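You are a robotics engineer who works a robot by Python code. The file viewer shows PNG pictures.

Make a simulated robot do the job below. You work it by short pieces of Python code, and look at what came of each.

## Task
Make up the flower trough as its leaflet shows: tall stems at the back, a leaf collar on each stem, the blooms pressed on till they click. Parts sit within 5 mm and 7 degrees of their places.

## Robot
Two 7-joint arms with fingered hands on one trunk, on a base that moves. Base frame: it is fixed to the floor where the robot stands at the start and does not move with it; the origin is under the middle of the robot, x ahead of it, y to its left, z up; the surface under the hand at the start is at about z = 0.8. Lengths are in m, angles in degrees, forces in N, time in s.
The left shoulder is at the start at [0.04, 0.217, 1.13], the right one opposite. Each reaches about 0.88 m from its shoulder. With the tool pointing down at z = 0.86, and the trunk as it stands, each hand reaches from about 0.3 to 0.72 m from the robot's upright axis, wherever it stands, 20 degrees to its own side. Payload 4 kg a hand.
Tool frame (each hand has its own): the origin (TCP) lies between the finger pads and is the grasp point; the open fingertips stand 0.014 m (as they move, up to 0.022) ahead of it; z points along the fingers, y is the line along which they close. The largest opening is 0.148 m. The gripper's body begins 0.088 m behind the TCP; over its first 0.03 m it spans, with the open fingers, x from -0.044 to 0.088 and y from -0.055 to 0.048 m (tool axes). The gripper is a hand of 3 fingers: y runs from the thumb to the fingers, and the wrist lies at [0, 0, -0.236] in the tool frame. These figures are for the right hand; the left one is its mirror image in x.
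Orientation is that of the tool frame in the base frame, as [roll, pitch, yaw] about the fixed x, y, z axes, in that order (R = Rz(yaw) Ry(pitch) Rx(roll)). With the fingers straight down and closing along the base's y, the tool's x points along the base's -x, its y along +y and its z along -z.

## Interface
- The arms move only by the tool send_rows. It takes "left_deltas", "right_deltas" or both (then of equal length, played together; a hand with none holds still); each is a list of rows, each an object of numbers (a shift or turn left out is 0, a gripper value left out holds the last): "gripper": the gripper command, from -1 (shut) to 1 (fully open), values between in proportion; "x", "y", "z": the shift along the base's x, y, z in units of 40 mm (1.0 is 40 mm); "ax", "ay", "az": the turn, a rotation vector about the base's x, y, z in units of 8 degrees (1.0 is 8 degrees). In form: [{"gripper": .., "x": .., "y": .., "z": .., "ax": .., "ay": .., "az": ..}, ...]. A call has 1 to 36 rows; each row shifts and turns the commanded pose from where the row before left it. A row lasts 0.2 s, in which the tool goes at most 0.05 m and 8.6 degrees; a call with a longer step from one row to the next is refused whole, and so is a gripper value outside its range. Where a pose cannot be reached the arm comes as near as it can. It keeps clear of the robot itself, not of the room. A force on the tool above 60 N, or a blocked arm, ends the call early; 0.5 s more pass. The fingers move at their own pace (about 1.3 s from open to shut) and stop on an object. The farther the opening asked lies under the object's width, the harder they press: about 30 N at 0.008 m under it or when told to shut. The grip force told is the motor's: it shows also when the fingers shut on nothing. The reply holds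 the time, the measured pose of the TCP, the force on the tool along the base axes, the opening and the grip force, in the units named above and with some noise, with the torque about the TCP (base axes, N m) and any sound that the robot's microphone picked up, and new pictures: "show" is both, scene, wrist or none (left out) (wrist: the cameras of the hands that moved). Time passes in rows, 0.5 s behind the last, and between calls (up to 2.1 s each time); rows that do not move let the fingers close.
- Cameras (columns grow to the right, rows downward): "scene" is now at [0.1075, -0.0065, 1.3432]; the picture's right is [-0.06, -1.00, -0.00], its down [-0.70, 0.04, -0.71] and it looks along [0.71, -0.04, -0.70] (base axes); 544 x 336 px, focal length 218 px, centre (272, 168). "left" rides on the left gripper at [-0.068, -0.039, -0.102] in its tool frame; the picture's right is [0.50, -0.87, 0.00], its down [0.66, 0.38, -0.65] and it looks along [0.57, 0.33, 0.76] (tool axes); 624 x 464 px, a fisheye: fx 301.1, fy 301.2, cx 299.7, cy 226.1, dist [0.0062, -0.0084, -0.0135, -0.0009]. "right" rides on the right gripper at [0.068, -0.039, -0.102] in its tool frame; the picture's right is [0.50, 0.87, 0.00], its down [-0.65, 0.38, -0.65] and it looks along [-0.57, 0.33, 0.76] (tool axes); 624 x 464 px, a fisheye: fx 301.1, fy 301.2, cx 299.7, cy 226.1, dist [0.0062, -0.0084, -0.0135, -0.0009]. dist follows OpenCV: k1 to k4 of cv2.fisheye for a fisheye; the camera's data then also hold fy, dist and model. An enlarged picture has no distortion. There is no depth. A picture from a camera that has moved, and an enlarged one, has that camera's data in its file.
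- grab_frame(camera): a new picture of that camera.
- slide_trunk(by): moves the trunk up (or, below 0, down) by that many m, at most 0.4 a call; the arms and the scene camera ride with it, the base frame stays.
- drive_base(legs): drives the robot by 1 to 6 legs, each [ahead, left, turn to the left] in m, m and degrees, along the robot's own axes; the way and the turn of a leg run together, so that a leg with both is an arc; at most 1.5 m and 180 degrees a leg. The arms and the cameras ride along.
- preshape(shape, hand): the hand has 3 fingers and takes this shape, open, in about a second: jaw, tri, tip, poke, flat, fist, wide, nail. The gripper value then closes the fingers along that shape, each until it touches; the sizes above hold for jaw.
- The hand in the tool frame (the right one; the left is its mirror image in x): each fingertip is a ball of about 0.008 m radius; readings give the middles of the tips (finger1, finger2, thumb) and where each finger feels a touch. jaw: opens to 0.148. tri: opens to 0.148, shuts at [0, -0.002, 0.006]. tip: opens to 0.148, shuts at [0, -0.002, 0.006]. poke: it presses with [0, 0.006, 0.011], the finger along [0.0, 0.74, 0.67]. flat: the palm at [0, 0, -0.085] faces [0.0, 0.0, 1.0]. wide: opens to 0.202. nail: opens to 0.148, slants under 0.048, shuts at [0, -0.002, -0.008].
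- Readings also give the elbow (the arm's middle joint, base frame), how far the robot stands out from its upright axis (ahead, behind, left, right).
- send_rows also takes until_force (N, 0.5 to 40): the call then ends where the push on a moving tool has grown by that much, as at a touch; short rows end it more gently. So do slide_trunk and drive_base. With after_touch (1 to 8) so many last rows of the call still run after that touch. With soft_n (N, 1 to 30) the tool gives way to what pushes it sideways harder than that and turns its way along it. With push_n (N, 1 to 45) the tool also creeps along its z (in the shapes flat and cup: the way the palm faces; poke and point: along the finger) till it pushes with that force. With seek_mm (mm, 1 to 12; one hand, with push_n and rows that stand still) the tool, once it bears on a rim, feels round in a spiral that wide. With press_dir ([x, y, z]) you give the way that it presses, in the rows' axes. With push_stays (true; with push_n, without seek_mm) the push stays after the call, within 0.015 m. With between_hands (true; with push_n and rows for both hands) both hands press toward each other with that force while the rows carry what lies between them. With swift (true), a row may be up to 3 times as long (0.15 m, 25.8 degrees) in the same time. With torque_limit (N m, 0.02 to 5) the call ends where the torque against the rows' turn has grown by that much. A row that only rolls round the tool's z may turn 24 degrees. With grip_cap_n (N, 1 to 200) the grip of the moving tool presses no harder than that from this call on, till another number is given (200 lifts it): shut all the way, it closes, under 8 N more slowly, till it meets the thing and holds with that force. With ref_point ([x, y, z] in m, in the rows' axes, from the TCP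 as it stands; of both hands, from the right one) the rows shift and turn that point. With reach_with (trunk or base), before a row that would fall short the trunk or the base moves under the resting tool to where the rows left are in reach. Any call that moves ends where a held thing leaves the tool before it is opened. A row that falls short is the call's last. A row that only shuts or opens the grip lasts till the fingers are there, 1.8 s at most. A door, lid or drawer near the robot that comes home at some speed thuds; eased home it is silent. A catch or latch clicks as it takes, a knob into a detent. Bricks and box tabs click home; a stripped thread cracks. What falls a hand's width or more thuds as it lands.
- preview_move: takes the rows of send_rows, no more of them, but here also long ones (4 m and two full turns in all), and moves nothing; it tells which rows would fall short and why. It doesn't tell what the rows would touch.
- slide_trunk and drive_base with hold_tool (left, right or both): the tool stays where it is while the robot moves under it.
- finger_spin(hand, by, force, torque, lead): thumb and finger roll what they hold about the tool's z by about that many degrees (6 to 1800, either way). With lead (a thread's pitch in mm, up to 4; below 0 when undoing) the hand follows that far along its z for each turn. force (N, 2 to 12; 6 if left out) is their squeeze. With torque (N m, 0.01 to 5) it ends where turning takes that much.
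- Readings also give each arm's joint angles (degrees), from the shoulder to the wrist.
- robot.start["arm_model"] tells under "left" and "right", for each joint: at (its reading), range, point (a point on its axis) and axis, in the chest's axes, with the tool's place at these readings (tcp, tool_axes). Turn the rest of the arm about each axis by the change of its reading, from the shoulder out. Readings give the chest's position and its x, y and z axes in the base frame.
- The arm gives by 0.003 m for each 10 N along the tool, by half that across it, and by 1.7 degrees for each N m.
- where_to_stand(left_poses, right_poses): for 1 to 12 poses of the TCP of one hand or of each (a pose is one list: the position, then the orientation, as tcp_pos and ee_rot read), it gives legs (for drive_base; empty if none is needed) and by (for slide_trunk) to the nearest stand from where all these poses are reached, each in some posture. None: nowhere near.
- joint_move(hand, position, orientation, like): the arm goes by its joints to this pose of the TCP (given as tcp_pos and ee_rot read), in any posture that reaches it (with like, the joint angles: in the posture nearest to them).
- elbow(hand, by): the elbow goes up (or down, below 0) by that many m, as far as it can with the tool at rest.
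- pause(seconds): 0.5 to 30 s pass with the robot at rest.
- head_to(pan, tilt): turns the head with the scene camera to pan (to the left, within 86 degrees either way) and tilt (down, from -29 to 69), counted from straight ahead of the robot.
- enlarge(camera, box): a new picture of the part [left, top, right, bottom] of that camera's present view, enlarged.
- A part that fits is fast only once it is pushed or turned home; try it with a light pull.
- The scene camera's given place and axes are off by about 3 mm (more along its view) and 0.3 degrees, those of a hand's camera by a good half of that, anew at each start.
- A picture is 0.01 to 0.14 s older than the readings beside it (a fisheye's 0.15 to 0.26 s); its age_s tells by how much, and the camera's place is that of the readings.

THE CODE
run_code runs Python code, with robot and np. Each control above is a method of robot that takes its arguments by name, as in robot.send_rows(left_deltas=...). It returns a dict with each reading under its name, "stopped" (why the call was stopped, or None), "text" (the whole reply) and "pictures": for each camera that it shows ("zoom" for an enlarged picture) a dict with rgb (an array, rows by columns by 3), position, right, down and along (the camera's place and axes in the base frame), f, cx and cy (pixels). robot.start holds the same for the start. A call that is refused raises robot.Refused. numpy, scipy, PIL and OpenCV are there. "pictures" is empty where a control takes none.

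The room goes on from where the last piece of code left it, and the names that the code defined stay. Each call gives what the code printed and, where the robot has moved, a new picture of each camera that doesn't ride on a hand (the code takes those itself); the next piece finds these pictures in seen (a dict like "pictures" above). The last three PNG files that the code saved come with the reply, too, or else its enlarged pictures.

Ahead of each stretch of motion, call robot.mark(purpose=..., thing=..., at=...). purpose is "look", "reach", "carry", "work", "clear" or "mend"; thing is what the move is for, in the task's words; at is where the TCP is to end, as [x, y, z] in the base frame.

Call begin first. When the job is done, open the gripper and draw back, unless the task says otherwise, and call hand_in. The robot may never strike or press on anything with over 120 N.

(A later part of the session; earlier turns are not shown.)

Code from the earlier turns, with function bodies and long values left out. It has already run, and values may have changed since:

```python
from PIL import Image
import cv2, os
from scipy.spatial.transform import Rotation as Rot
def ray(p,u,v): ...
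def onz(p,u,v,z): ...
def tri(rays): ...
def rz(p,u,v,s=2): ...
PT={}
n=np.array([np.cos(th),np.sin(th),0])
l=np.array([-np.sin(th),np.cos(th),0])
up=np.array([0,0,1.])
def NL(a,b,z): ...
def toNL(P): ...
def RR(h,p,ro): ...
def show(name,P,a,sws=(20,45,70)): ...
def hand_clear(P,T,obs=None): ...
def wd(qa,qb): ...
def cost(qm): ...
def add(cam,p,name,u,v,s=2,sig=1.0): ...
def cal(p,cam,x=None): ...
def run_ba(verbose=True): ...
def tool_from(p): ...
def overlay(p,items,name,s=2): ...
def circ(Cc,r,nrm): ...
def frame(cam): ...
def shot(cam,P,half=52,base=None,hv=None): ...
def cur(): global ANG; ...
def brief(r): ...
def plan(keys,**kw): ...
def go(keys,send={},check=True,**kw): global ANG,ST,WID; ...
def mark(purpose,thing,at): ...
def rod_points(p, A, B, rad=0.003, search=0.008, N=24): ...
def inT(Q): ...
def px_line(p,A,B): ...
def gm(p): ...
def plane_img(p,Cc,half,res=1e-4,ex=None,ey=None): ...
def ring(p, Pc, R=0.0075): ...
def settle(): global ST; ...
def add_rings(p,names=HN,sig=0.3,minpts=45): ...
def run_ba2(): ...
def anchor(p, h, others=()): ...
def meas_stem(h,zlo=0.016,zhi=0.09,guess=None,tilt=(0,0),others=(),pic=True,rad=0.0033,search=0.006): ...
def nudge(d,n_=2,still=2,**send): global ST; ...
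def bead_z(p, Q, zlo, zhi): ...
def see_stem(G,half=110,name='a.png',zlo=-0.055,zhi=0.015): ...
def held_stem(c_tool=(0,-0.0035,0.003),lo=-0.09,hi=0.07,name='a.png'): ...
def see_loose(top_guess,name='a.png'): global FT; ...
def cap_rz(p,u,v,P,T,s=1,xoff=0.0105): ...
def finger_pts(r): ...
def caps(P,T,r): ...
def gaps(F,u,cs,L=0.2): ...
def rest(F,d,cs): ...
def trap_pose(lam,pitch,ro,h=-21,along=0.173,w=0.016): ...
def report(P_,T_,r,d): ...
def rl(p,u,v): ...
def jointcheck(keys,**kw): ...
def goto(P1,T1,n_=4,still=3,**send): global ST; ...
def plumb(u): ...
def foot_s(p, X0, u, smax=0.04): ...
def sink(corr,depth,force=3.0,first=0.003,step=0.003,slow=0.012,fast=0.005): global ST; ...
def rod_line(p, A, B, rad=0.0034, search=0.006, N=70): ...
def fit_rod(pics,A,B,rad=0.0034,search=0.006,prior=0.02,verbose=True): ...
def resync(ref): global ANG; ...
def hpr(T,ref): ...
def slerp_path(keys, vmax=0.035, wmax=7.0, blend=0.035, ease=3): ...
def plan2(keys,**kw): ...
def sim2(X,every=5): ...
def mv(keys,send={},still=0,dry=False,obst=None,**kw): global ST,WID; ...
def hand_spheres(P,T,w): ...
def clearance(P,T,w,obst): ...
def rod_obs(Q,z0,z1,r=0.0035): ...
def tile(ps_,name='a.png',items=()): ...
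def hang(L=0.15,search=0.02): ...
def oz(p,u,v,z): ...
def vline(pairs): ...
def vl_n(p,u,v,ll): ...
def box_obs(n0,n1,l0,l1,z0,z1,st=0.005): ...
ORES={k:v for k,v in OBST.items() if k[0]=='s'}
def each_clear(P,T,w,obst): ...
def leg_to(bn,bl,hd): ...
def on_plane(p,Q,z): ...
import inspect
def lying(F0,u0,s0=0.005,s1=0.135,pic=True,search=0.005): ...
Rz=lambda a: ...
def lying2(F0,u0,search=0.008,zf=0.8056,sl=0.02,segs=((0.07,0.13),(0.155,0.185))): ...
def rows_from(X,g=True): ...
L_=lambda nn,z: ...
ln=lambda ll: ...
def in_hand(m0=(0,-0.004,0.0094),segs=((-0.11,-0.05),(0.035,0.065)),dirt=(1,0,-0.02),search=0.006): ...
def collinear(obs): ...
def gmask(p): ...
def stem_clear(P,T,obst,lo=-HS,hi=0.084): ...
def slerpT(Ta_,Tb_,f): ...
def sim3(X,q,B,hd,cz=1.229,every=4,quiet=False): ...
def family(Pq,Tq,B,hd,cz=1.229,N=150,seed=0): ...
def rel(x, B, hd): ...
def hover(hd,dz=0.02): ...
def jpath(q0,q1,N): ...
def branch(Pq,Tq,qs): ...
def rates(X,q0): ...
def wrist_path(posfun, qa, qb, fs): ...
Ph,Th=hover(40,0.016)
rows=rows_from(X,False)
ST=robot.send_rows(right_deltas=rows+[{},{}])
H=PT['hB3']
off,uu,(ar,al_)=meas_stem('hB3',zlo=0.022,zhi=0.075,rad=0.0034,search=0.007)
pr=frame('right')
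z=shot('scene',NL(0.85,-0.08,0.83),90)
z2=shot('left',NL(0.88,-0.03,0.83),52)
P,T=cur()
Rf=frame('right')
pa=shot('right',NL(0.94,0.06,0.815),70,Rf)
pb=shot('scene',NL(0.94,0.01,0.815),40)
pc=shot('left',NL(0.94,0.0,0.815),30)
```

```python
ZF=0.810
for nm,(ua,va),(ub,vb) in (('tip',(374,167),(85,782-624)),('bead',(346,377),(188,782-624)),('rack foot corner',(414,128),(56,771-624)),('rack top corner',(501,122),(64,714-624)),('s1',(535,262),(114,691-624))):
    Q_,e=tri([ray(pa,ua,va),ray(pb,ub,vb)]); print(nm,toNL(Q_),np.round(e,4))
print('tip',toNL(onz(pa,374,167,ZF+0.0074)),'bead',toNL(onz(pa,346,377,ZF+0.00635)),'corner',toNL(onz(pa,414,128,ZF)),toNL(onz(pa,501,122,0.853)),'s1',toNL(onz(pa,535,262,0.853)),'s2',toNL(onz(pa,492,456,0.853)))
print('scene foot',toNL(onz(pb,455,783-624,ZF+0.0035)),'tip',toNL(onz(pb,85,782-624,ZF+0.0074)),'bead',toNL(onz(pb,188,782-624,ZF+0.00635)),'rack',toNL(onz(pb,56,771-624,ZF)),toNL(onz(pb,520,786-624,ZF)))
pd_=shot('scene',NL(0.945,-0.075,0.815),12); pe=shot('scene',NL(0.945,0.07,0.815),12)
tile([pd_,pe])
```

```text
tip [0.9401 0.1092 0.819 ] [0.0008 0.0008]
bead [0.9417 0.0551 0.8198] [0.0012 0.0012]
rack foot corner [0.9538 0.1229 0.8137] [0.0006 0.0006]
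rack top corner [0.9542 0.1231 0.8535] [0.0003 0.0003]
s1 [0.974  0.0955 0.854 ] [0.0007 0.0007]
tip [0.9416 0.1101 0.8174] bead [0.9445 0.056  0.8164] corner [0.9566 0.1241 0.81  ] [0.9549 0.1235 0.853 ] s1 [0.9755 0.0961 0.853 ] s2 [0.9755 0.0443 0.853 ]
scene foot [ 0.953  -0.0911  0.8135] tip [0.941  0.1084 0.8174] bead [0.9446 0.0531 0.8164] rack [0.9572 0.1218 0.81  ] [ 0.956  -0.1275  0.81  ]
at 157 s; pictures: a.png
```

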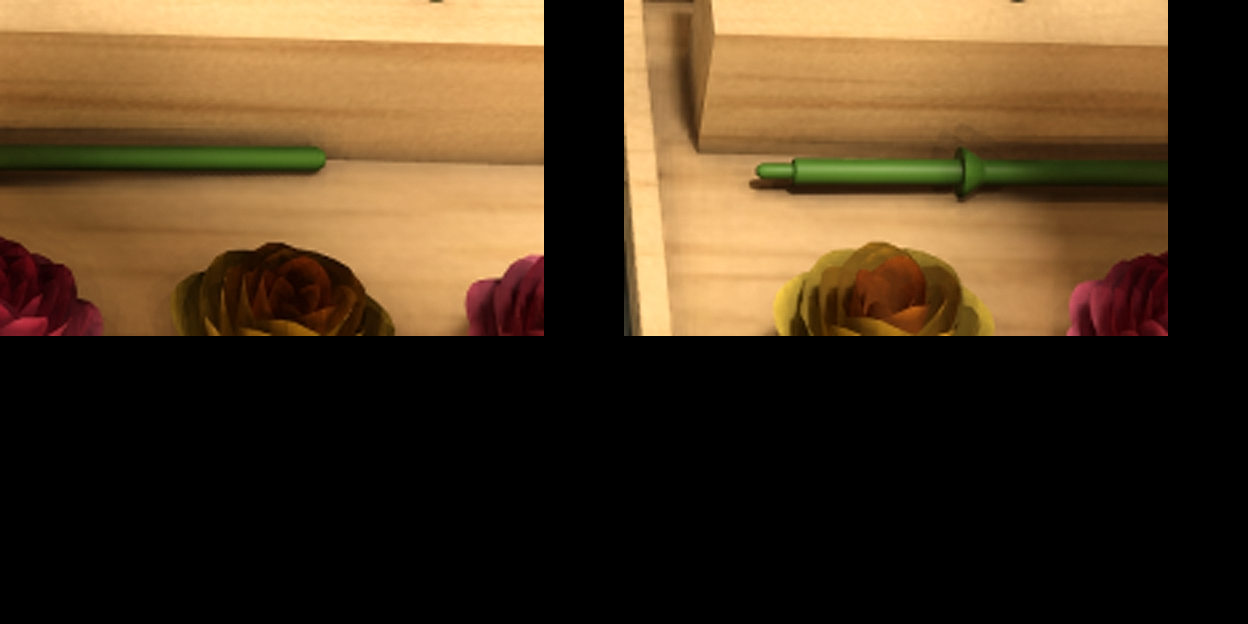

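```python
ZF=0.8125
def bloom_xy(p,Q,col):
    # middle of a bloom's outline on the plane of its rim
    im,g=plane_img(p,Q,0.034,2e-4,n,l); im=im+3
    m=(im[...,0]>1.9*im[...,1]) if col=='p' else (im[...,1]>2.1*im[...,2])
    m=cv2.morphologyEx(m.astype(np.uint8),cv2.MORPH_OPEN,np.ones((5,5),np.uint8))
    cs_,_=cv2.findContours(m,cv2.RETR_EXTERNAL,cv2.CHAIN_APPROX_NONE); cn=max(cs_,key=cv2.contourArea)
    (cx,cy),r_=cv2.minEnclosingCircle(cn); return Q+n*(g[0]+cx*2e-4)+l*(g[0]+cy*2e-4),r_*2e-4
BL={i:NL(0.861,x,ZF+0.032) for i,x in zip(range(1,7),(.088,.018,-.053,-.122,-.192,-.262))}; COL={1:'y',2:'p',3:'y',4:'p',5:'p',6:'y'}
for i in (1,2):
    q_,r_=bloom_xy(shot('right',BL[i],52,Rf),BL[i],COL[i]); print(i,toNL(q_),r_)
def bloom_obs(Q,z0):
    pts=[]
    for h_,r_ in ((2,6),(7,6),(12,6),(17,12),(21,19),(26,23.5),(29,25.5),(32,27),(36,24),(40,20),(43,15),(45,8),(45,2)):
        for a in np.linspace(0,2*np.pi,max(6,int(r_*2)),endpoint=False): pts.append([Q[0]+r_*1e-3*np.cos(a),Q[1]+r_*1e-3*np.sin(a),z0+h_*1e-3])
    return np.array(pts),0.0
LANE={'b%d'%i:bloom_obs(BL[i],ZF) for i in (1,2,3)}
LANE['rack']=box_obs(0.9545,0.9545+0.003,-0.12,0.1235,0.8135,0.8535,0.002)
for k_ in ('s2','s3','s5'): LANE[k_]=ORES[k_]
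SF=NL(0.951,-0.091,ZF+0.00345); SB=NL(0.9425,0.0545,ZF+0.00635); su=(SB-SF)/np.linalg.norm(SB-SF)
def finger_pose(cs,al,pit,yaw,r=0.008,dist=0.0112):
    # pose with the two far fingertips' middle at the angle al behind the top of the stem point cs
    Tq=RR(-21+yaw,pit,-90); nb=Rz(yaw)@n
    f=cs+dist*(np.cos(np.radians(al))*up+np.sin(np.radians(al))*nb)
    return f-Tq@np.array([0,r/2,0.006]),Tq
cs=SF+su*0.122
for pit in (62,66,70):
    Pq,Tq=finger_pose(cs,8,pit,3); print(pit,toNL(Pq),each_clear(Pq,Tq,0.0,LANE),'thumb gap',np.linalg.norm(np.cross(Pq+Tq@np.array([0,-0.008,0.006])-cs,su)).round(4))
for dl in (0,0.008):
    Pq,Tq=finger_pose(cs-n*0.021+l*dl,-35,86,5); print('end',toNL(Pq),each_clear(Pq,Tq,0.0,LANE))
    for pit in (86,82):
        Tq=RR(-21+7,pit,-90); Pq=cs-n*0.021+l*dl-Tq@np.array([0,-0.0036,0.009]); print('pinch',toNL(Pq),each_clear(Pq,Tq,0.02,LANE))
```

```text
1 [0.8603 0.0891 0.8445] 0.026652960205078128
2 [0.8605 0.0192 0.8445] 0.0268817138671875
62 [0.9391 0.0305 0.8329] {'b1': 26.0, 'b2': -10.4, 'b3': 45.2, 'rack': -1.8, 's2': 20.2, 's3': 24.0, 's5': 98.5} thumb gap 0.0106
66 [0.9394 0.0305 0.8333] {'b1': 27.2, 'b2': -7.0, 'b3': 46.1, 'rack': -1.8, 's2': 18.8, 's3': 20.6, 's5': 97.6} thumb gap 0.0113
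70 [0.9396 0.0305 0.8337] {'b1': 28.8, 'b2': -3.2, 'b3': 47.4, 'rack': -1.8, 's2': 17.2, 's3': 17.2, 's5': 96.8} thumb gap 0.012
end [0.9121 0.0298 0.8333] {'b1': 28.7, 'b2': -5.0, 'b3': 46.4, 'rack': 17.3, 's2': 29.7, 's3': 31.4, 's5': 102.1}
pinch [0.9258 0.0311 0.8276] {'b1': 30.1, 'b2': -5.2, 'b3': 44.7, 'rack': -1.9, 's2': 16.0, 's3': 12.4, 's5': 93.1}
pinch [0.9252 0.0311 0.8278] {'b1': 29.0, 'b2': -7.9, 'b3': 42.6, 'rack': 1.1, 's2': 25.2, 's3': 16.1, 's5': 93.6}
end [0.9121 0.0378 0.8333] {'b1': 21.5, 'b2': -3.0, 'b3': 53.9, 'rack': 17.3, 's2': 28.7, 's3': 32.8, 's5': 109.5}
pinch [0.9258 0.0391 0.8276] {'b1': 22.9, 'b2': -3.0, 'b3': 52.0, 'rack': -1.9, 's2': 14.9, 's3': 13.9, 's5': 100.9}
pinch [0.9252 0.0391 0.8278] {'b1': 21.6, 'b2': -6.5, 'b3': 50.2, 'rack': 1.1, 's2': 24.2, 's3': 17.3, 's5': 101.3}
at 157 s; pictures: 665_zoom.png, 666_zoom.png
```

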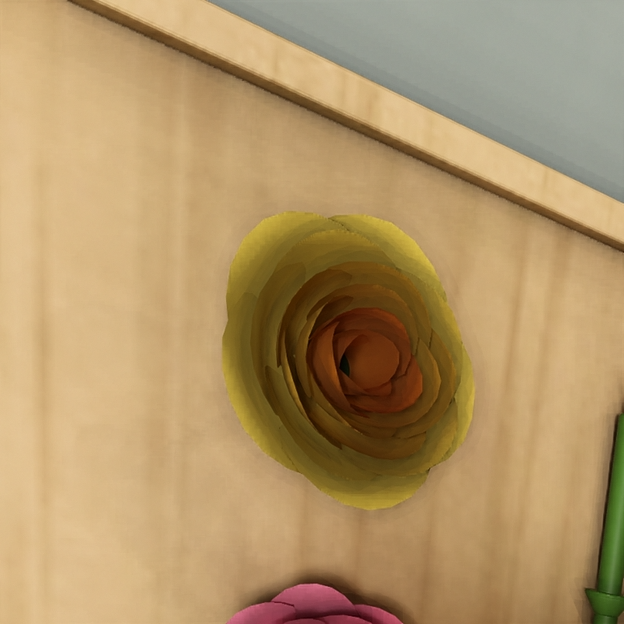

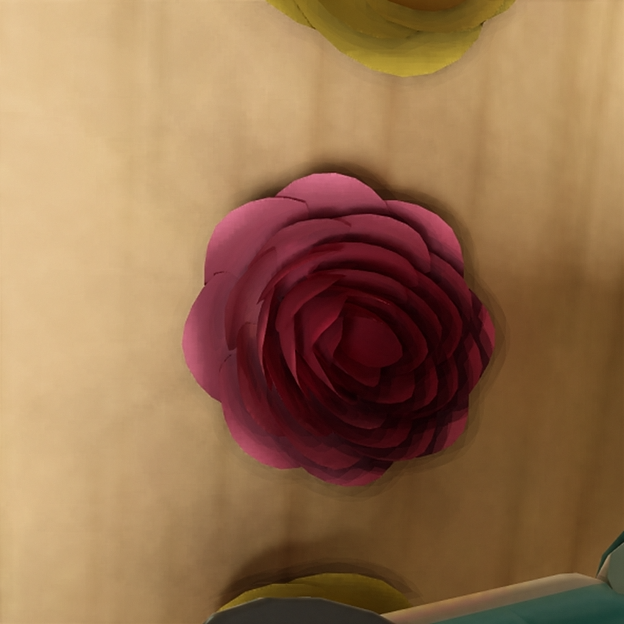

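```python
for i in (1,2): BL[i]=bloom_xy(shot('right',BL[i],52,Rf),BL[i],COL[i])[0]
LANE.update({'b%d'%i:bloom_obs(BL[i],ZF) for i in (1,2)})
L3={k_:LANE[k_] for k_ in ('b1','b2','rack','s2')}
cs=SF+su*0.1445
for pit in (62,66,70):
    Pq,Tq=finger_pose(cs,15,pit,3,r=0.012); print(pit,toNL(Pq),each_clear(Pq,Tq,0.008,L3),'thumb gap',np.linalg.norm(np.cross(Pq+Tq@np.array([0,-0.012,0.006])-cs,su)).round(4))
for dn in (0.012,0.018,0.022):
    Pq,Tq=finger_pose(cs-n*dn,-35,86,3,r=0.012); print('end',dn,toNL(Pq),each_clear(Pq,Tq,0.008,L3))
for sn in (0.918,0.922,0.926):
  for ll in (0.038,0.043,0.048,0.054):
    o=[]
    for pit in (90,86,82):
        Tq=RR(-21+3,pit,-90); Pq=NL(sn,ll,ZF+0.006)-Tq@np.array([0,-0.0036,0.0085]); e=each_clear(Pq,Tq,0.018,L3); o.append((min(e['b1'],e['b2']),e['rack'],e['s2']))
    print(sn,ll,o)
Image.fromarray(np.zeros((8,8,3),np.uint8)).save('a.png')
```

```text
62 [0.9374 0.053  0.8321] {'b1': 4.9, 'b2': -2.4, 'rack': -2.0, 's2': 19.2} thumb gap 0.0132
66 [0.9376 0.053  0.8327] {'b1': 6.8, 'b2': 0.5, 'rack': -2.0, 's2': 17.8} thumb gap 0.014
70 [0.9378 0.053  0.8332] {'b1': 9.6, 'b2': 4.1, 'rack': -2.0, 's2': 16.2} thumb gap 0.0148
end 0.012 [0.9178 0.0526 0.8336] {'b1': 11.3, 'b2': 6.9, 'rack': 11.8, 's2': 23.6}
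end 0.018 [0.9118 0.0526 0.8336] {'b1': 8.5, 'b2': 4.0, 'rack': 17.3, 's2': 29.5}
end 0.022 [0.9078 0.0526 0.8336] {'b1': 6.9, 'b2': 2.1, 'rack': 21.0, 's2': 33.5}
0.918 0.038 [(-2.5, 1.8, 9.2), (-5.3, 4.8, 19.8), (-8.1, 7.8, 29.0)]
0.918 0.043 [(-0.2, 1.9, 9.1), (-2.7, 4.8, 19.7), (-5.6, 7.8, 28.9)]
0.918 0.048 [(2.8, 1.8, 9.4), (0.5, 4.8, 19.9), (-2.2, 7.8, 29.0)]
0.918 0.054 [(6.9, 1.8, 10.3), (4.4, 4.8, 20.6), (1.7, 7.8, 26.3)]
0.922 0.038 [(0.3, -2.0, 5.3), (-2.9, 1.0, 15.8), (-6.0, 4.0, 25.0)]
0.922 0.043 [(2.6, -2.0, 5.2), (-0.3, 1.0, 15.7), (-3.1, 4.0, 24.9)]
0.922 0.048 [(5.5, -2.0, 5.5), (2.5, 1.0, 15.9), (-0.4, 4.0, 25.0)]
0.922 0.054 [(9.0, -2.0, 6.4), (6.2, 1.0, 16.7), (3.6, 4.0, 22.7)]
0.926 0.038 [(3.1, -5.7, 1.5), (-0.1, -2.6, 11.9), (-3.3, 0.4, 21.0)]
0.926 0.043 [(5.4, -5.6, 1.3), (2.3, -2.6, 11.7), (-1.0, 0.4, 20.9)]
0.926 0.048 [(7.7, -5.7, 1.6), (4.7, -2.6, 11.9), (1.7, 0.4, 21.1)]
0.926 0.054 [(11.1, -5.7, 2.7), (8.3, -2.6, 12.8), (5.8, 0.4, 19.2)]
at 157 s; pictures: a.png
```

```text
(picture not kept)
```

```python
cs=SF+su*0.1445
Ps,Ts=finger_pose(cs,12,70,3,r=0.013)
WID=0.0
keys=[(Ps+up*0.07-n*0.03,Ts,0.010),(Ps+up*0.02-n*0.006,Ts,0.010),(Ps+up*0.008-n*0.002,Ts,0.010)]
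X=mv(keys,dry=True,obst=LANE,vmax=0.03,wmax=6,blend=0.02)
print([round(clearance(x[0],x[1],x[2],LANE)[0]*1e3) for x in X])
mark('mend','dropped tall stem: roll it away from the rack',Ps)
mv(keys,vmax=0.03,wmax=6,blend=0.02,still=2)
P,T=cur(); Rf=frame('right')
pa=shot('right',SF+su*0.16,90,Rf); pb=shot('right',SF+su*0.06,90,Rf); pc=shot('scene',cs,30); pl_=shot('left',cs,30)
its=[([SF,SF+su*0.2],(255,0,0)),([SB],(0,0,255)),([NL(0.9545,x,ZF) for x in (-0.1,0.1235)],(255,0,255)),([NL(0.9545,x,0.8535) for x in (-0.1,0.1235)],(255,0,255))]
tile([pa,pb,pc,pl_],items=its)
```

```text
least clearance 0.5 mm ('rack', [-11.0, 7.0, 6.0]) row 9 of 9
9 every row is in reach
right fingertips at the last pose, as now bent (base frame): [[0.898, -0.281, 0.835], [0.894, -0.292, 0.835], [0.886, -0.283, 0.831]]
0 [0.856 0.02  1.006] [ 63.  98. -73. 108.  93. -52.  78.] 0.0002 el [ 0.53 -0.23  1.25] wr [ 0.74 -0.05  1.2 ]
5 [0.899 0.048 0.919] [ 63.  78. -73.  91.  91. -75.  74.] 0.0 el [ 0.61 -0.15  1.19] wr [0.81 0.03 1.14]
9 [0.935 0.053 0.841] [ 58.  68. -75.  73.  87. -68.  63.] 0.0 el [ 0.64 -0.1   1.15] wr [0.85 0.05 1.06]
[96, 92, 85, 74, 63, 49, 35, 14, 4, 1]
rows 11 at [0.9352 0.0548 0.8409] err mm [ 0.4  1.9 -0.3]
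t 159.8 stop None F [1.1, -0.4, 0.5] M [0.02, 0.03, 0.02] w 0.0098 grip 0.1 q [ 58  68 -75  75  87 -67  64] el [ 0.64 -0.11  1.15]
    right_mean force: [0.13, -0.3, -0.1]
    right_fingertips: [[0.0109, 0.0064, 0.0059], [-0.0107, 0.0074, 0.0059], [0.0005, -0.013, 0.0063]]
at 160 s; pictures: scene, a.png
```

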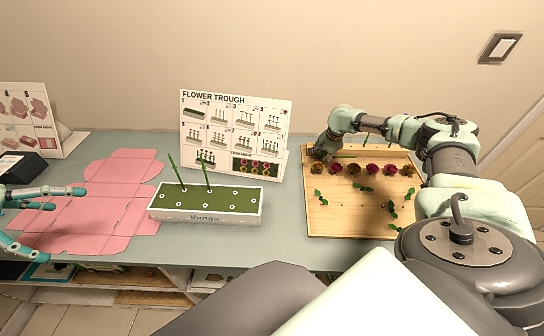

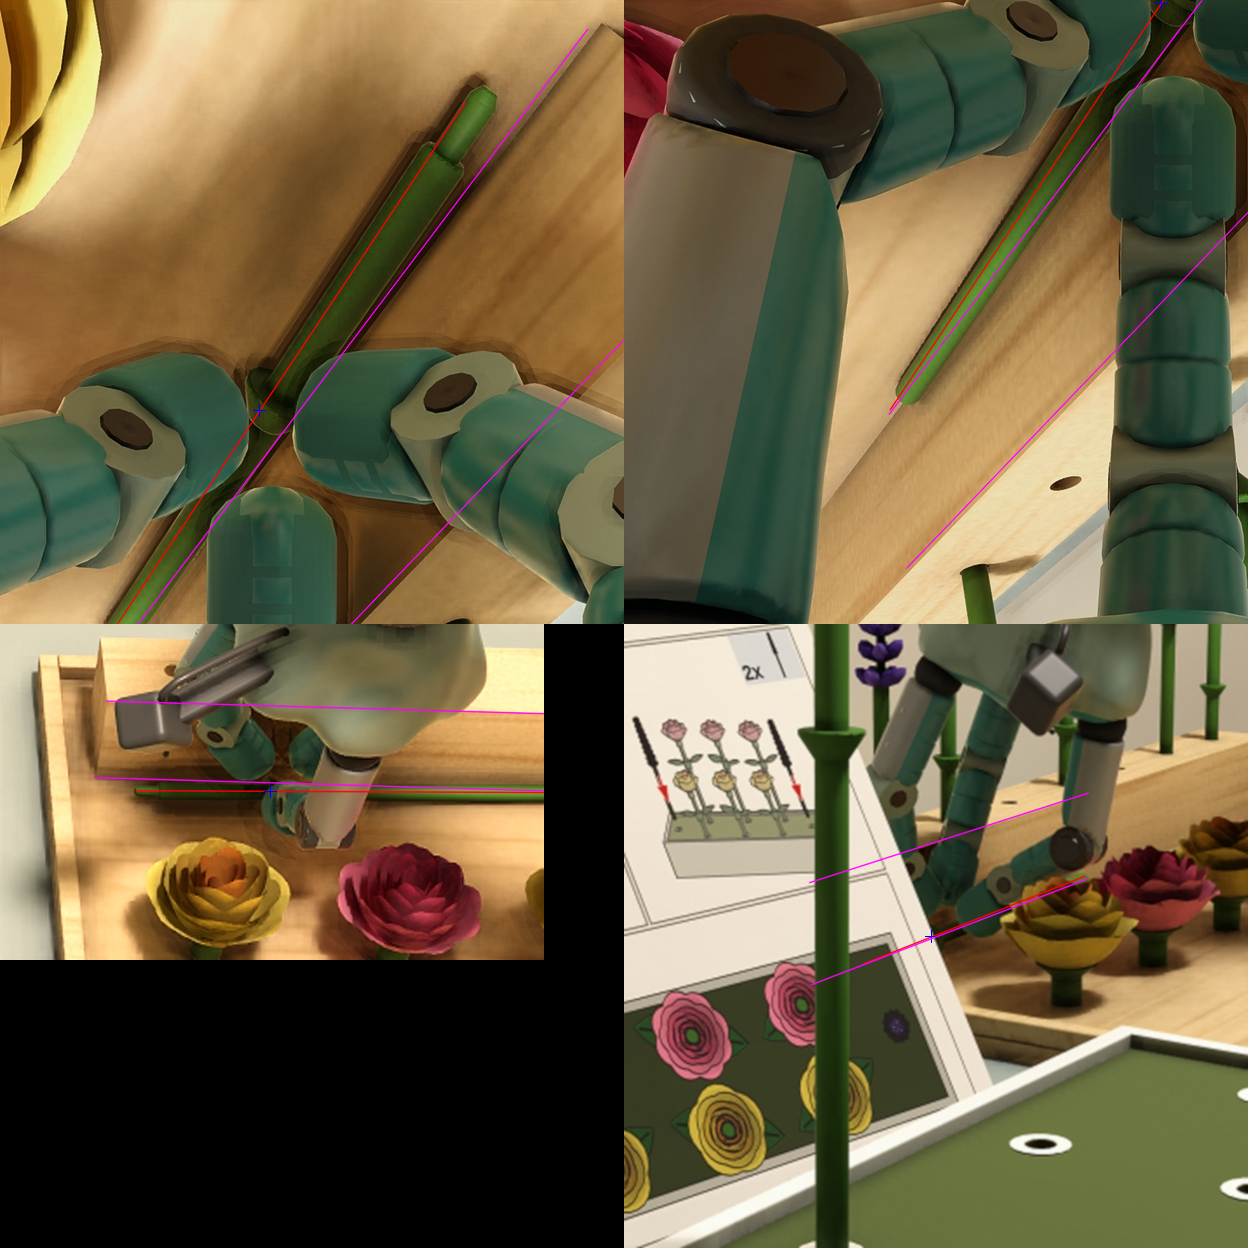

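```python
print(toNL(pa['position']))
for zf in (0.810,0.811,0.8125):
    print(zf,'tip',toNL(onz(pa,488,90,zf+0.0074)),'bead',toNL(onz(pa,274,397,zf+0.00635)),'foot',toNL(onz(pb,909-624,392,zf+0.00345)),'corner',toNL(onz(pa,604,24,zf)),'base',toNL(onz(pb,850-624,478,zf)))
for zt in (0.852,0.8535): print('s4',toNL(onz(pb,1066-624,483,zt)),'s3',toNL(onz(pb,974-624,571,zt)),'edge',toNL(onz(pb,1000-624,492,zt)))
pz=shot('right',cs+n*0.002,40,Rf); tile([pz,shot('right',NL(0.95,0.11,0.815),52,Rf)])
```

```text
[0.8592 0.1198 0.927 ]
0.81 tip [0.9432 0.111  0.8174] bead [0.9453 0.0563 0.8164] foot [ 0.9548 -0.0863  0.8135] corner [0.9585 0.1252 0.81  ] base [ 0.9597 -0.1452  0.81  ]
0.811 tip [0.9424 0.1111 0.8184] bead [0.9445 0.0569 0.8174] foot [ 0.9539 -0.0845  0.8145] corner [0.9576 0.1252 0.811 ] base [ 0.9588 -0.1429  0.811 ]
0.8125 tip [0.9413 0.1112 0.8199] bead [0.9433 0.0578 0.8188] foot [ 0.9527 -0.0818  0.8159] corner [0.9564 0.1251 0.8125] base [ 0.9576 -0.1395  0.8125]
s4 [ 0.9785 -0.0598  0.852 ] s3 [ 0.9791 -0.1134  0.852 ] edge [ 0.9621 -0.0622  0.852 ]
s4 [ 0.9761 -0.0562  0.8535] s3 [ 0.9767 -0.1087  0.8535] edge [ 0.9601 -0.0585  0.8535]
at 160 s; pictures: a.png
```

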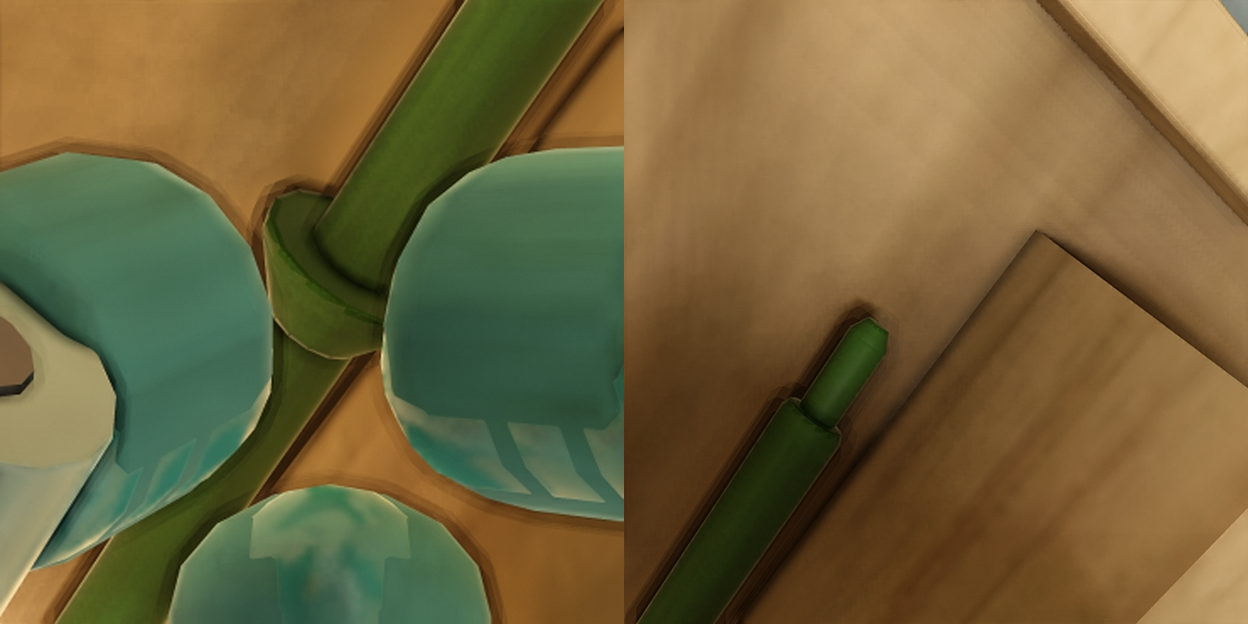

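```python
ZF=0.8105
SF=NL(0.9544,-0.0864,ZF+0.00345); SB=NL(0.9449,0.0566,ZF+0.00635); su=(SB-SF)/np.linalg.norm(SB-SF)
LANE['rack']=box_obs(0.958,0.961,-0.12,0.125,0.812,0.854,0.002)
cs=SB-su*0.001
Ps,Ts=finger_pose(cs,13,70,3.8,r=0.013); print(toNL(Ps),each_clear(Ps,Ts,0.01,LANE))
P,T=cur(); w_=Rot.from_matrix(Ts@T.T).as_rotvec(); X=[(P,T,None)]
for f,zz in ((0.6,0.007),(1,0.0045),(1,0.003),(1,0.0015),(1,0.0),(1,-0.001),(1,-0.002),(1,-0.003),(1,-0.004)):
    q=P+(Ps-P)*f; q[2]=Ps[2]+zz; X.append((q,Rot.from_rotvec(w_*f).as_matrix()@T,None))
ST=robot.send_rows(right_deltas=rows_from(X),until_force=2.0); brief(ST); settle(); brief(ST)
P,T=cur(); print(toNL(P),toNL(P-Ps)*1e3, (inT(SB)*1e3).round(1))
Rf=frame('right')
pa=shot('right',SF+su*0.16,90,Rf); pb=shot('right',SF+su*0.06,90,Rf)
its=[([SF,SF+su*0.199],(255,0,0)),([SB],(0,0,255)),([NL(0.958,x,ZF) for x in (-0.1,0.125)],(255,0,255))]
tile([pa,pb],items=its)
```

```text
[0.9393 0.0552 0.8312] {'b1': 7.7, 'b2': 3.9, 'b3': 68.8, 'rack': -0.7, 's2': 13.7, 's3': 24.9, 's5': 117.7}
t 160.9 stop stopped in row 3 (right hand): the force on the tool changed by as much as was asked; the commanded pose now lies on the row's line, as far along as the tool got F [-2.1, 0.4, -0.7] M [-0.01, -0.05, -0.06] w 0.0103 grip 0.1 q [ 58  68 -75  74  87 -67  63] el [ 0.64 -0.1   1.15]
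    right_fingertips: [[0.0109, 0.0064, 0.0059], [-0.011, 0.0046, 0.0053], [0.0005, -0.013, 0.0063]]
    right_touch: [-, [-0.026, 0.022, -0.0058], -]
    stopped in row 3 (right hand): the force on the tool changed by as much as was asked; the commanded pose now lies on the row's line, as far along as the tool got
t 161.4 stop None F [-4.5, 1.2, -0.1] M [-0.01, -0.05, -0.11] w 0.0102 grip 0.0 q [ 58  68 -75  74  86 -67  63] el [ 0.64 -0.11  1.15]
    right_mean force: [-3.22, 1.21, -0.71]
    right_fingertips: [[0.0109, 0.0064, 0.0059], [-0.0113, 0.0045, 0.0047], [0.0005, -0.013, 0.0063]]
    right_touch: [-, [-0.0255, 0.0211, -0.005], -]
[0.9374 0.0534 0.8371] [-1.8891 -1.7949  5.9727] [ 2.6  0.2 21.7]
at 161 s; pictures: scene, a.png
```

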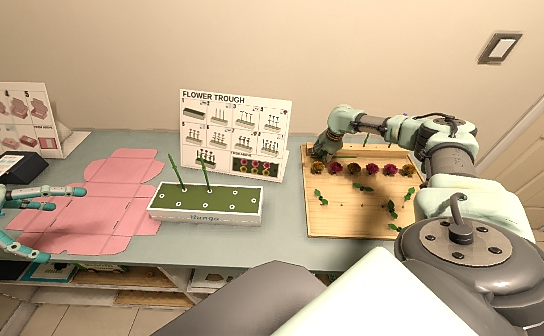

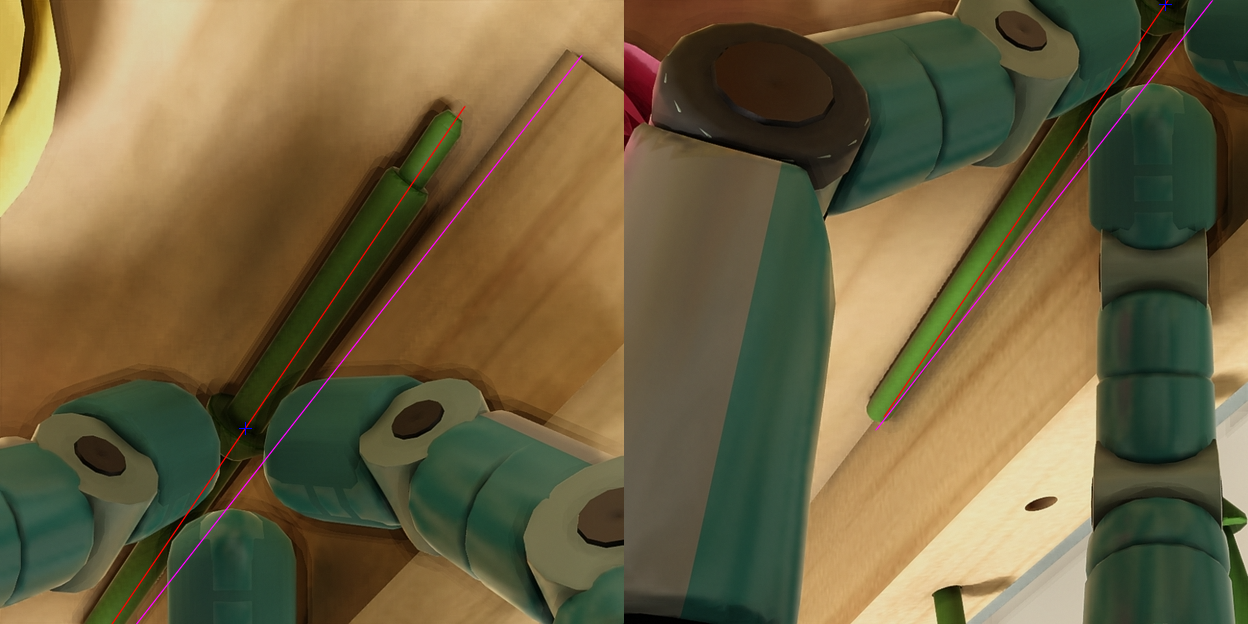

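```python
SF=NL(0.953,-0.0875,ZF+0.00345); SB=NL(0.9436,0.0556,ZF+0.00635); su=(SB-SF)/np.linalg.norm(SB-SF)
LANE['rack']=box_obs(0.9567,0.9597,-0.12,0.125,0.812,0.854,0.002)
cs=SB-su*0.0005
Ps,Ts=finger_pose(cs,5,66,1,r=0.011); print(toNL(Ps),each_clear(Ps,Ts,0.006,LANE))
P,T=cur(); w_=Rot.from_matrix(Ts@T.T).as_rotvec(); X=[(P,T,None)]
for f,zz in ((0.6,0.0055),(1,0.0045),(1,0.003),(1,0.0015),(1,0.0),(1,-0.001),(1,-0.002),(1,-0.003),(1,-0.004)):
    q=P+(Ps-P)*f; q[2]=Ps[2]+zz; X.append((q,Rot.from_rotvec(w_*f).as_matrix()@T,0.006))
rows=rows_from(X)
ST=robot.send_rows(right_deltas=rows[:3]+[{}]); WID=0.006; brief(ST)
ST=robot.send_rows(right_deltas=rows[3:],until_force=2.0); brief(ST); settle(); brief(ST)
P,T=cur(); print(toNL(P),toNL(P-Ps)*1e3, (inT(SB)*1e3).round(1))
Rf=frame('right')
pa=shot('right',SF+su*0.16,90,Rf); pb=shot('right',SF+su*0.06,90,Rf)
its=[([SF,SF+su*0.199],(255,0,0)),([SB],(0,0,255)),([NL(0.9567,x,ZF) for x in (-0.1,0.124)],(255,0,255))]
tile([pa,pb],items=its)
```

```text
[0.9371 0.055  0.8312] {'b1': 3.0, 'b2': 2.8, 'b3': 70.4, 'rack': 1.4, 's2': 19.0, 's3': 31.3, 's5': 120.1}
t 162.8 stop None F [-0.1, -0.4, 0.2] M [-0.01, 0.01, 0.0] w 0.0076 grip 0.0 q [ 57  69 -76  78  79 -64  70] el [ 0.63 -0.11  1.15]
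    right_fingertips: [[0.0095, 0.0048, 0.0047], [-0.0094, 0.0052, 0.0052], [-0.0002, -0.0108, 0.0052]]
    right_touch: [-, [-0.0241, 0.0214, -0.0053], -]
t 164.4 stop stopped in row 6 (right hand): the force on the tool changed by as much as was asked; the commanded pose now lies on the row's line, as far along as the tool got F [-1.1, 1.0, 0.5] M [0.02, 0.0, -0.01] w 0.0065 grip 0.1 q [ 56  69 -76  77  79 -64  70] el [ 0.63 -0.11  1.14]
    right_fingertips: [[0.0095, 0.0048, 0.0047], [-0.0094, 0.0053, 0.0062], [-0.0002, -0.0108, 0.0058]]
    right_touch: [-, [-0.0234, 0.0225, -0.0051], -]
    stopped in row 6 (right hand): the force on the tool changed by as much as was asked; the commanded pose now lies on the row's line, as far along as the tool got
t 164.9 stop None F [-0.4, 0.1, 0.1] M [0.02, -0.05, -0.01] w 0.0065 grip 0.0 q [ 56  69 -76  77  79 -64  70] el [ 0.63 -0.11  1.14]
    right_mean force: [-1.17, 0.25, -0.11]
    right_fingertips: [[0.0089, 0.005, 0.0059], [-0.0094, 0.0053, 0.0062], [-0.0002, -0.0108, 0.0058]]
    right_touch: [-, [-0.0246, 0.0213, -0.0053], -]
[0.938  0.0546 0.8332] [ 0.8844 -0.419   1.9998] [ 1.  -1.5 17.3]
at 165 s; pictures: scene, a.png
```

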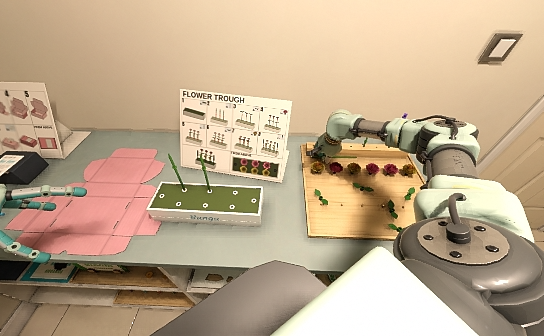

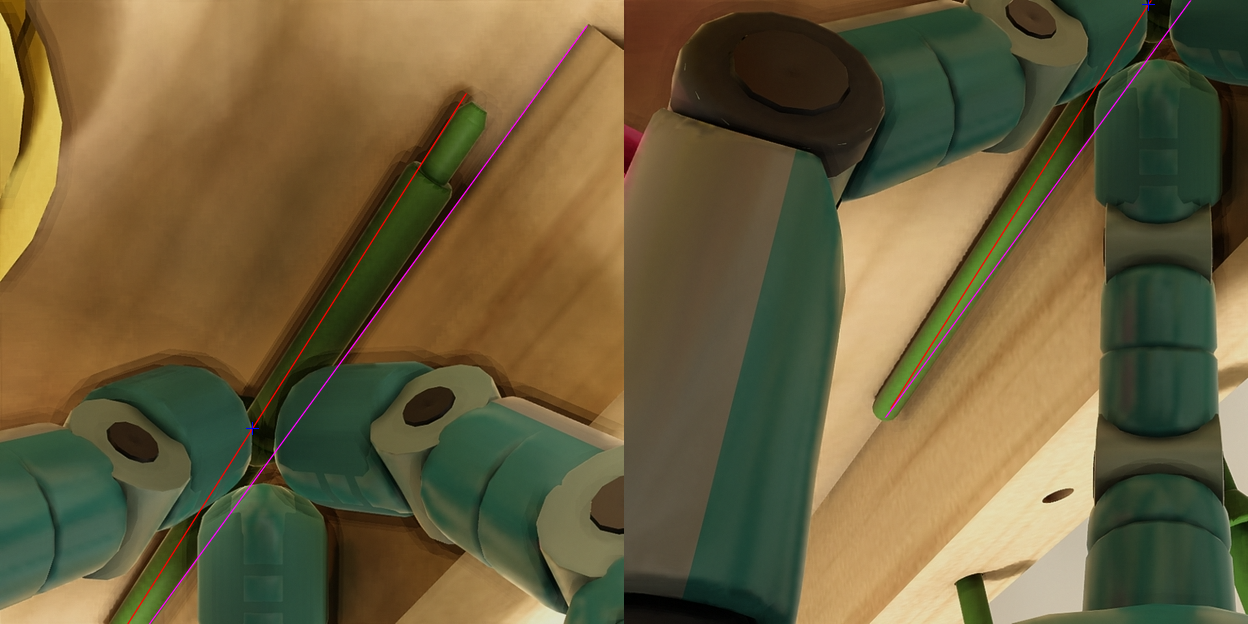

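```python
nudge(-n*0.0012-up*0.003,n_=2,still=3)
P,T=cur()
Rf=frame('right')
pa=shot('right',SF+su*0.16,90,Rf); pb=shot('right',SF+su*0.06,90,Rf)
tile([pa,pb],items=its)
print(toNL(P))
```

```text
moved mm [-0.67  1.46 -1.35] z 0.8319
t 166.5 stop None F [0.3, 0.5, 5.2] M [-0.01, -0.05, -0.01] w 0.0064 grip 0.0 q [ 56  69 -76  78  79 -64  71] el [ 0.63 -0.11  1.15]
    right_mean force: [0.12, 0.47, 4.57]
    right_fingertips: [[0.0087, 0.0055, 0.0065], [-0.0104, 0.0059, 0.0065], [-0.0002, -0.0108, 0.0058]]
    right_touch: [[0.0107, 0.0009, 0.0149], [-0.011, 0.0014, 0.0156], -]
[0.9369 0.0557 0.8319]
at 167 s; pictures: scene, a.png
```

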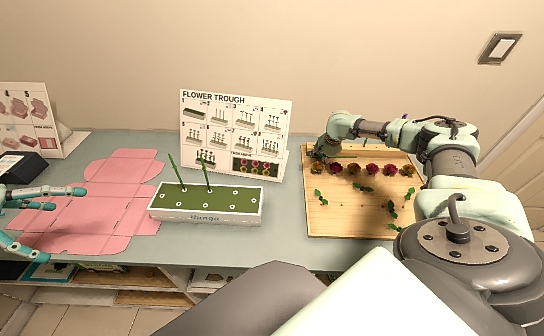

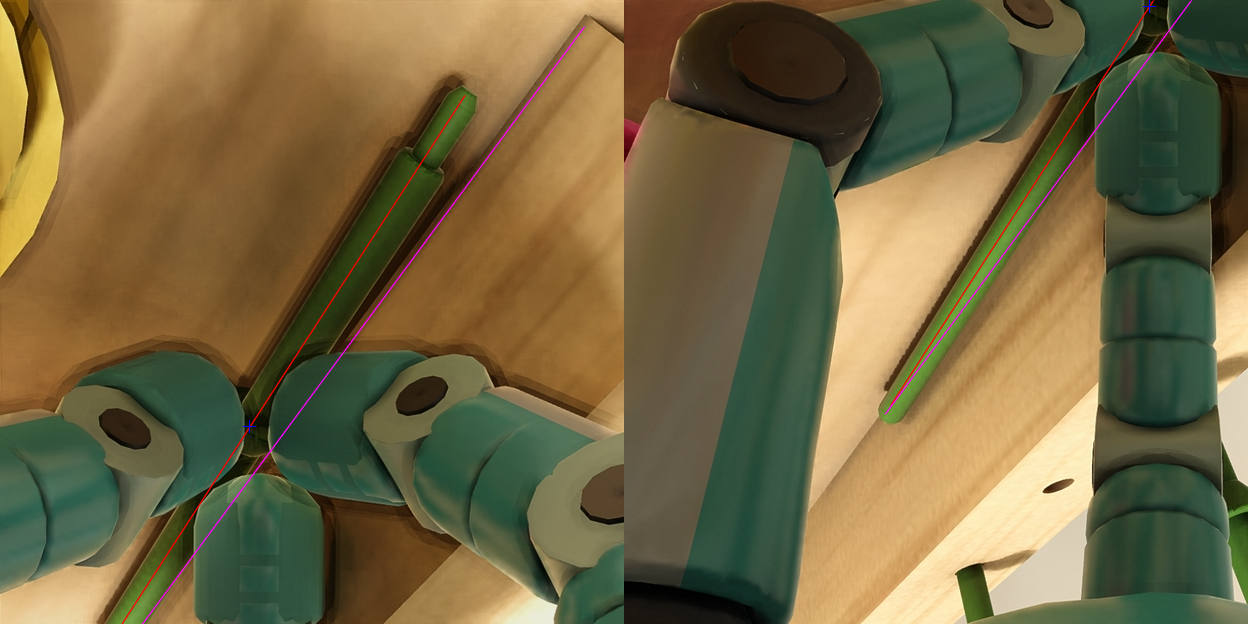

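```python
P,T=cur(); ft=np.array([0,0.0057,0.0065]); f0=P+T@ft
Te=RR(-21+3,88,-90); X=[(P,T,None)]
N=12; v=np.minimum(1,np.minimum(np.arange(1,N+1)/2.,np.arange(N,0,-1)/3.)); fs=np.cumsum(v)/v.sum()
for f in fs:
    Tq=slerpT(T,Te,f); q=f0-n*0.030*f-up*0.0016*f*f-l*0.0005*f; X.append((q-Tq@ft,Tq,None))
print([round(clearance(x[0],x[1],0.006,{k_:LANE[k_] for k_ in ('b1','b2','s2')})[0]*1e3,1) for x in X])
mark('mend','dropped tall stem: roll it away from the rack',X[-1][0])
ST=robot.send_rows(right_deltas=rows_from(X)+[{},{}]); brief(ST)
P,T=cur(); print(toNL(P))
Rf=frame('right'); g=-n*0.022
pa=shot('right',SF+su*0.16+g,90,Rf); pb=shot('right',SF+su*0.06+g,90,Rf)
tile([pa,pb,shot('scene',SF+su*0.1+g,40)],items=its+[([SF+g,SF+su*0.199+g],(255,255,0))])
```

```text
[2.8, 3.1, 3.8, 4.6, 5.2, 6.0, 6.6, 6.5, 6.6, 6.1, 5.7, 5.4, 5.4]
t 169.5 stop None F [0.1, -0.4, -0.4] M [-0.01, 0.04, 0.0] w 0.0056 grip 0.1 q [ 62  61 -74  58 108 -87  55] el [ 0.65 -0.07  1.15]
    right_mean force: [-0.01, -0.44, 0.36]
    right_fingertips: [[0.0097, 0.005, 0.006], [-0.009, 0.007, 0.0058], [-0.0002, -0.0108, 0.0058]]
[0.9087 0.0541 0.8308]
at 170 s; pictures: scene, a.png
```

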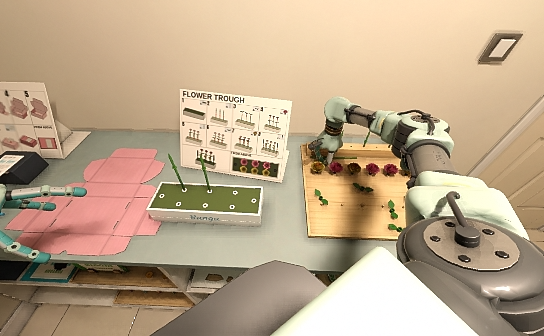

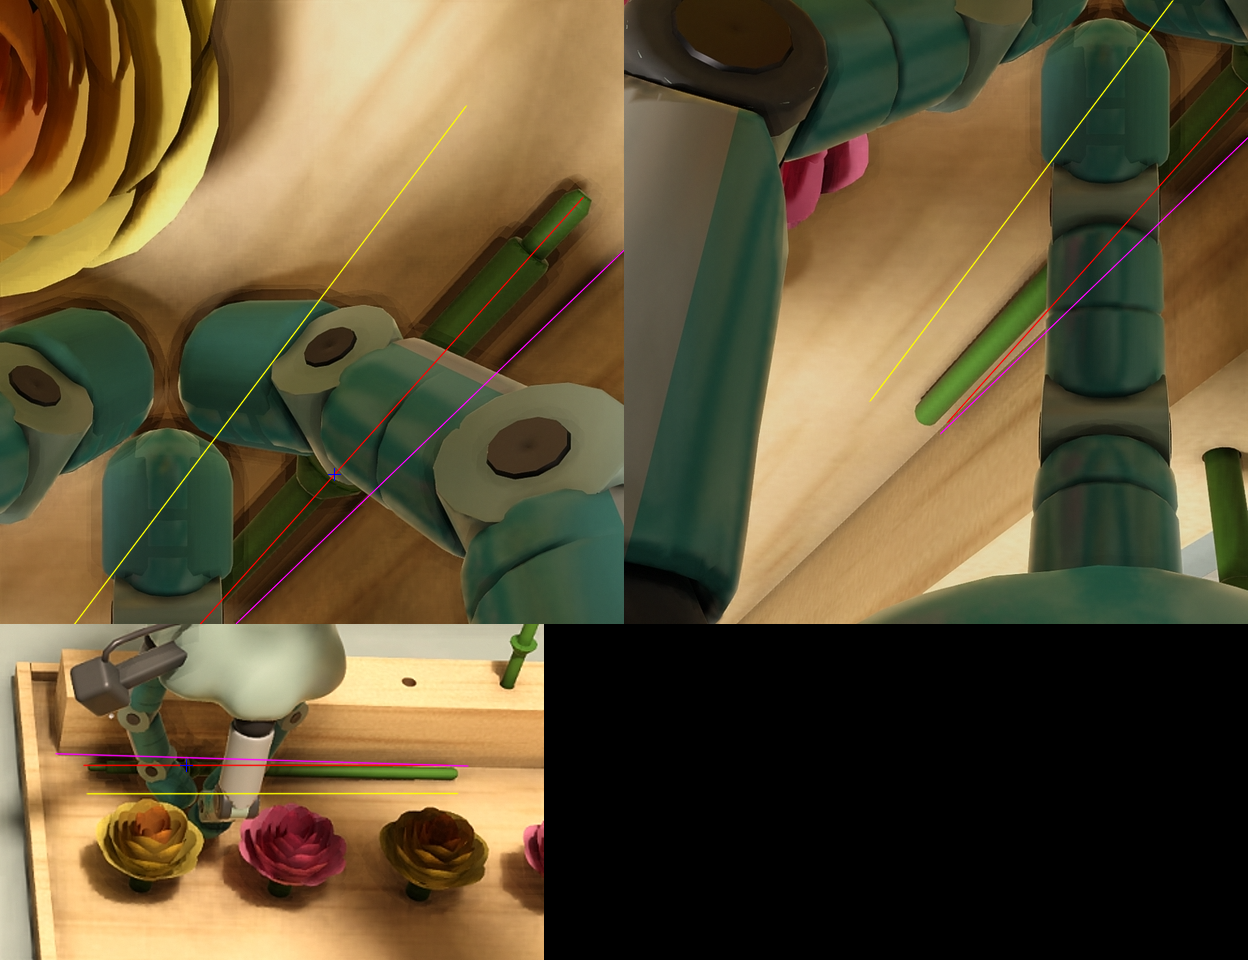

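```python
def lane_stem(SF,SB,segs=((0.005,0.05),(0.175,0.187)),search=0.006,pic=True):
    su=(SB-SF)/np.linalg.norm(SB-SF); Rf=frame('right'); pts=[]; pics=[]
    for s0,s1 in segs:
        p=shot('right',SF+su*(s0+s1)/2,70,Rf); pics.append(p)
        a,b,r_,sc,w=rod_line(p,SF+su*s0,SF+su*s1,0.0034,search)
        for q,s in ((a,s0),(b,s1)):
            d=q-p['position']; pts.append(p['position']+d*((ZF+0.00345+0.02*s)-p['position'][2])/d[2])
        print('  r %.2f sc %.2f w %.2f'%(r_*1e3,sc,w))
    Q=np.array([toNL(q) for q in pts]); k=np.polyfit(Q[:,1],Q[:,0],1); print('yaw',-np.degrees(np.arctan(k[0])).round(2),'res',((np.polyval(k,Q[:,1])-Q[:,0])*1e3).round(2))
    F=NL(np.polyval(k,SF@l),SF@l,SF[2]); Bd=NL(np.polyval(k,SB@l),SB@l,SB[2]); su=(Bd-F)/np.linalg.norm(Bd-F); print(toNL(F),toNL(Bd))
    if pic: tile(pics+[shot('right',Bd,52,Rf),shot('left',Bd,25)],items=[([F,F+su*0.199],(255,0,0)),([Bd],(0,0,255)),([F],(0,0,255)),([F+su*0.199],(0,0,255)),([NL(0.9567,x,ZF) for x in (-0.1,0.124)],(255,0,255))])
    return F,Bd
SF,SB=lane_stem(SF-n*0.007,SB,segs=((0.005,0.06),(0.168,0.187)))
```

```text
r 3.70 sc 1.84 w 1.00
  r 3.50 sc 0.59 w 0.74
yaw 2.29 res [ 0.1  -0.17  0.16 -0.09]
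[ 0.9462 -0.0875  0.8139] [0.9404 0.0556 0.8168]
at 170 s; pictures: a.png
```

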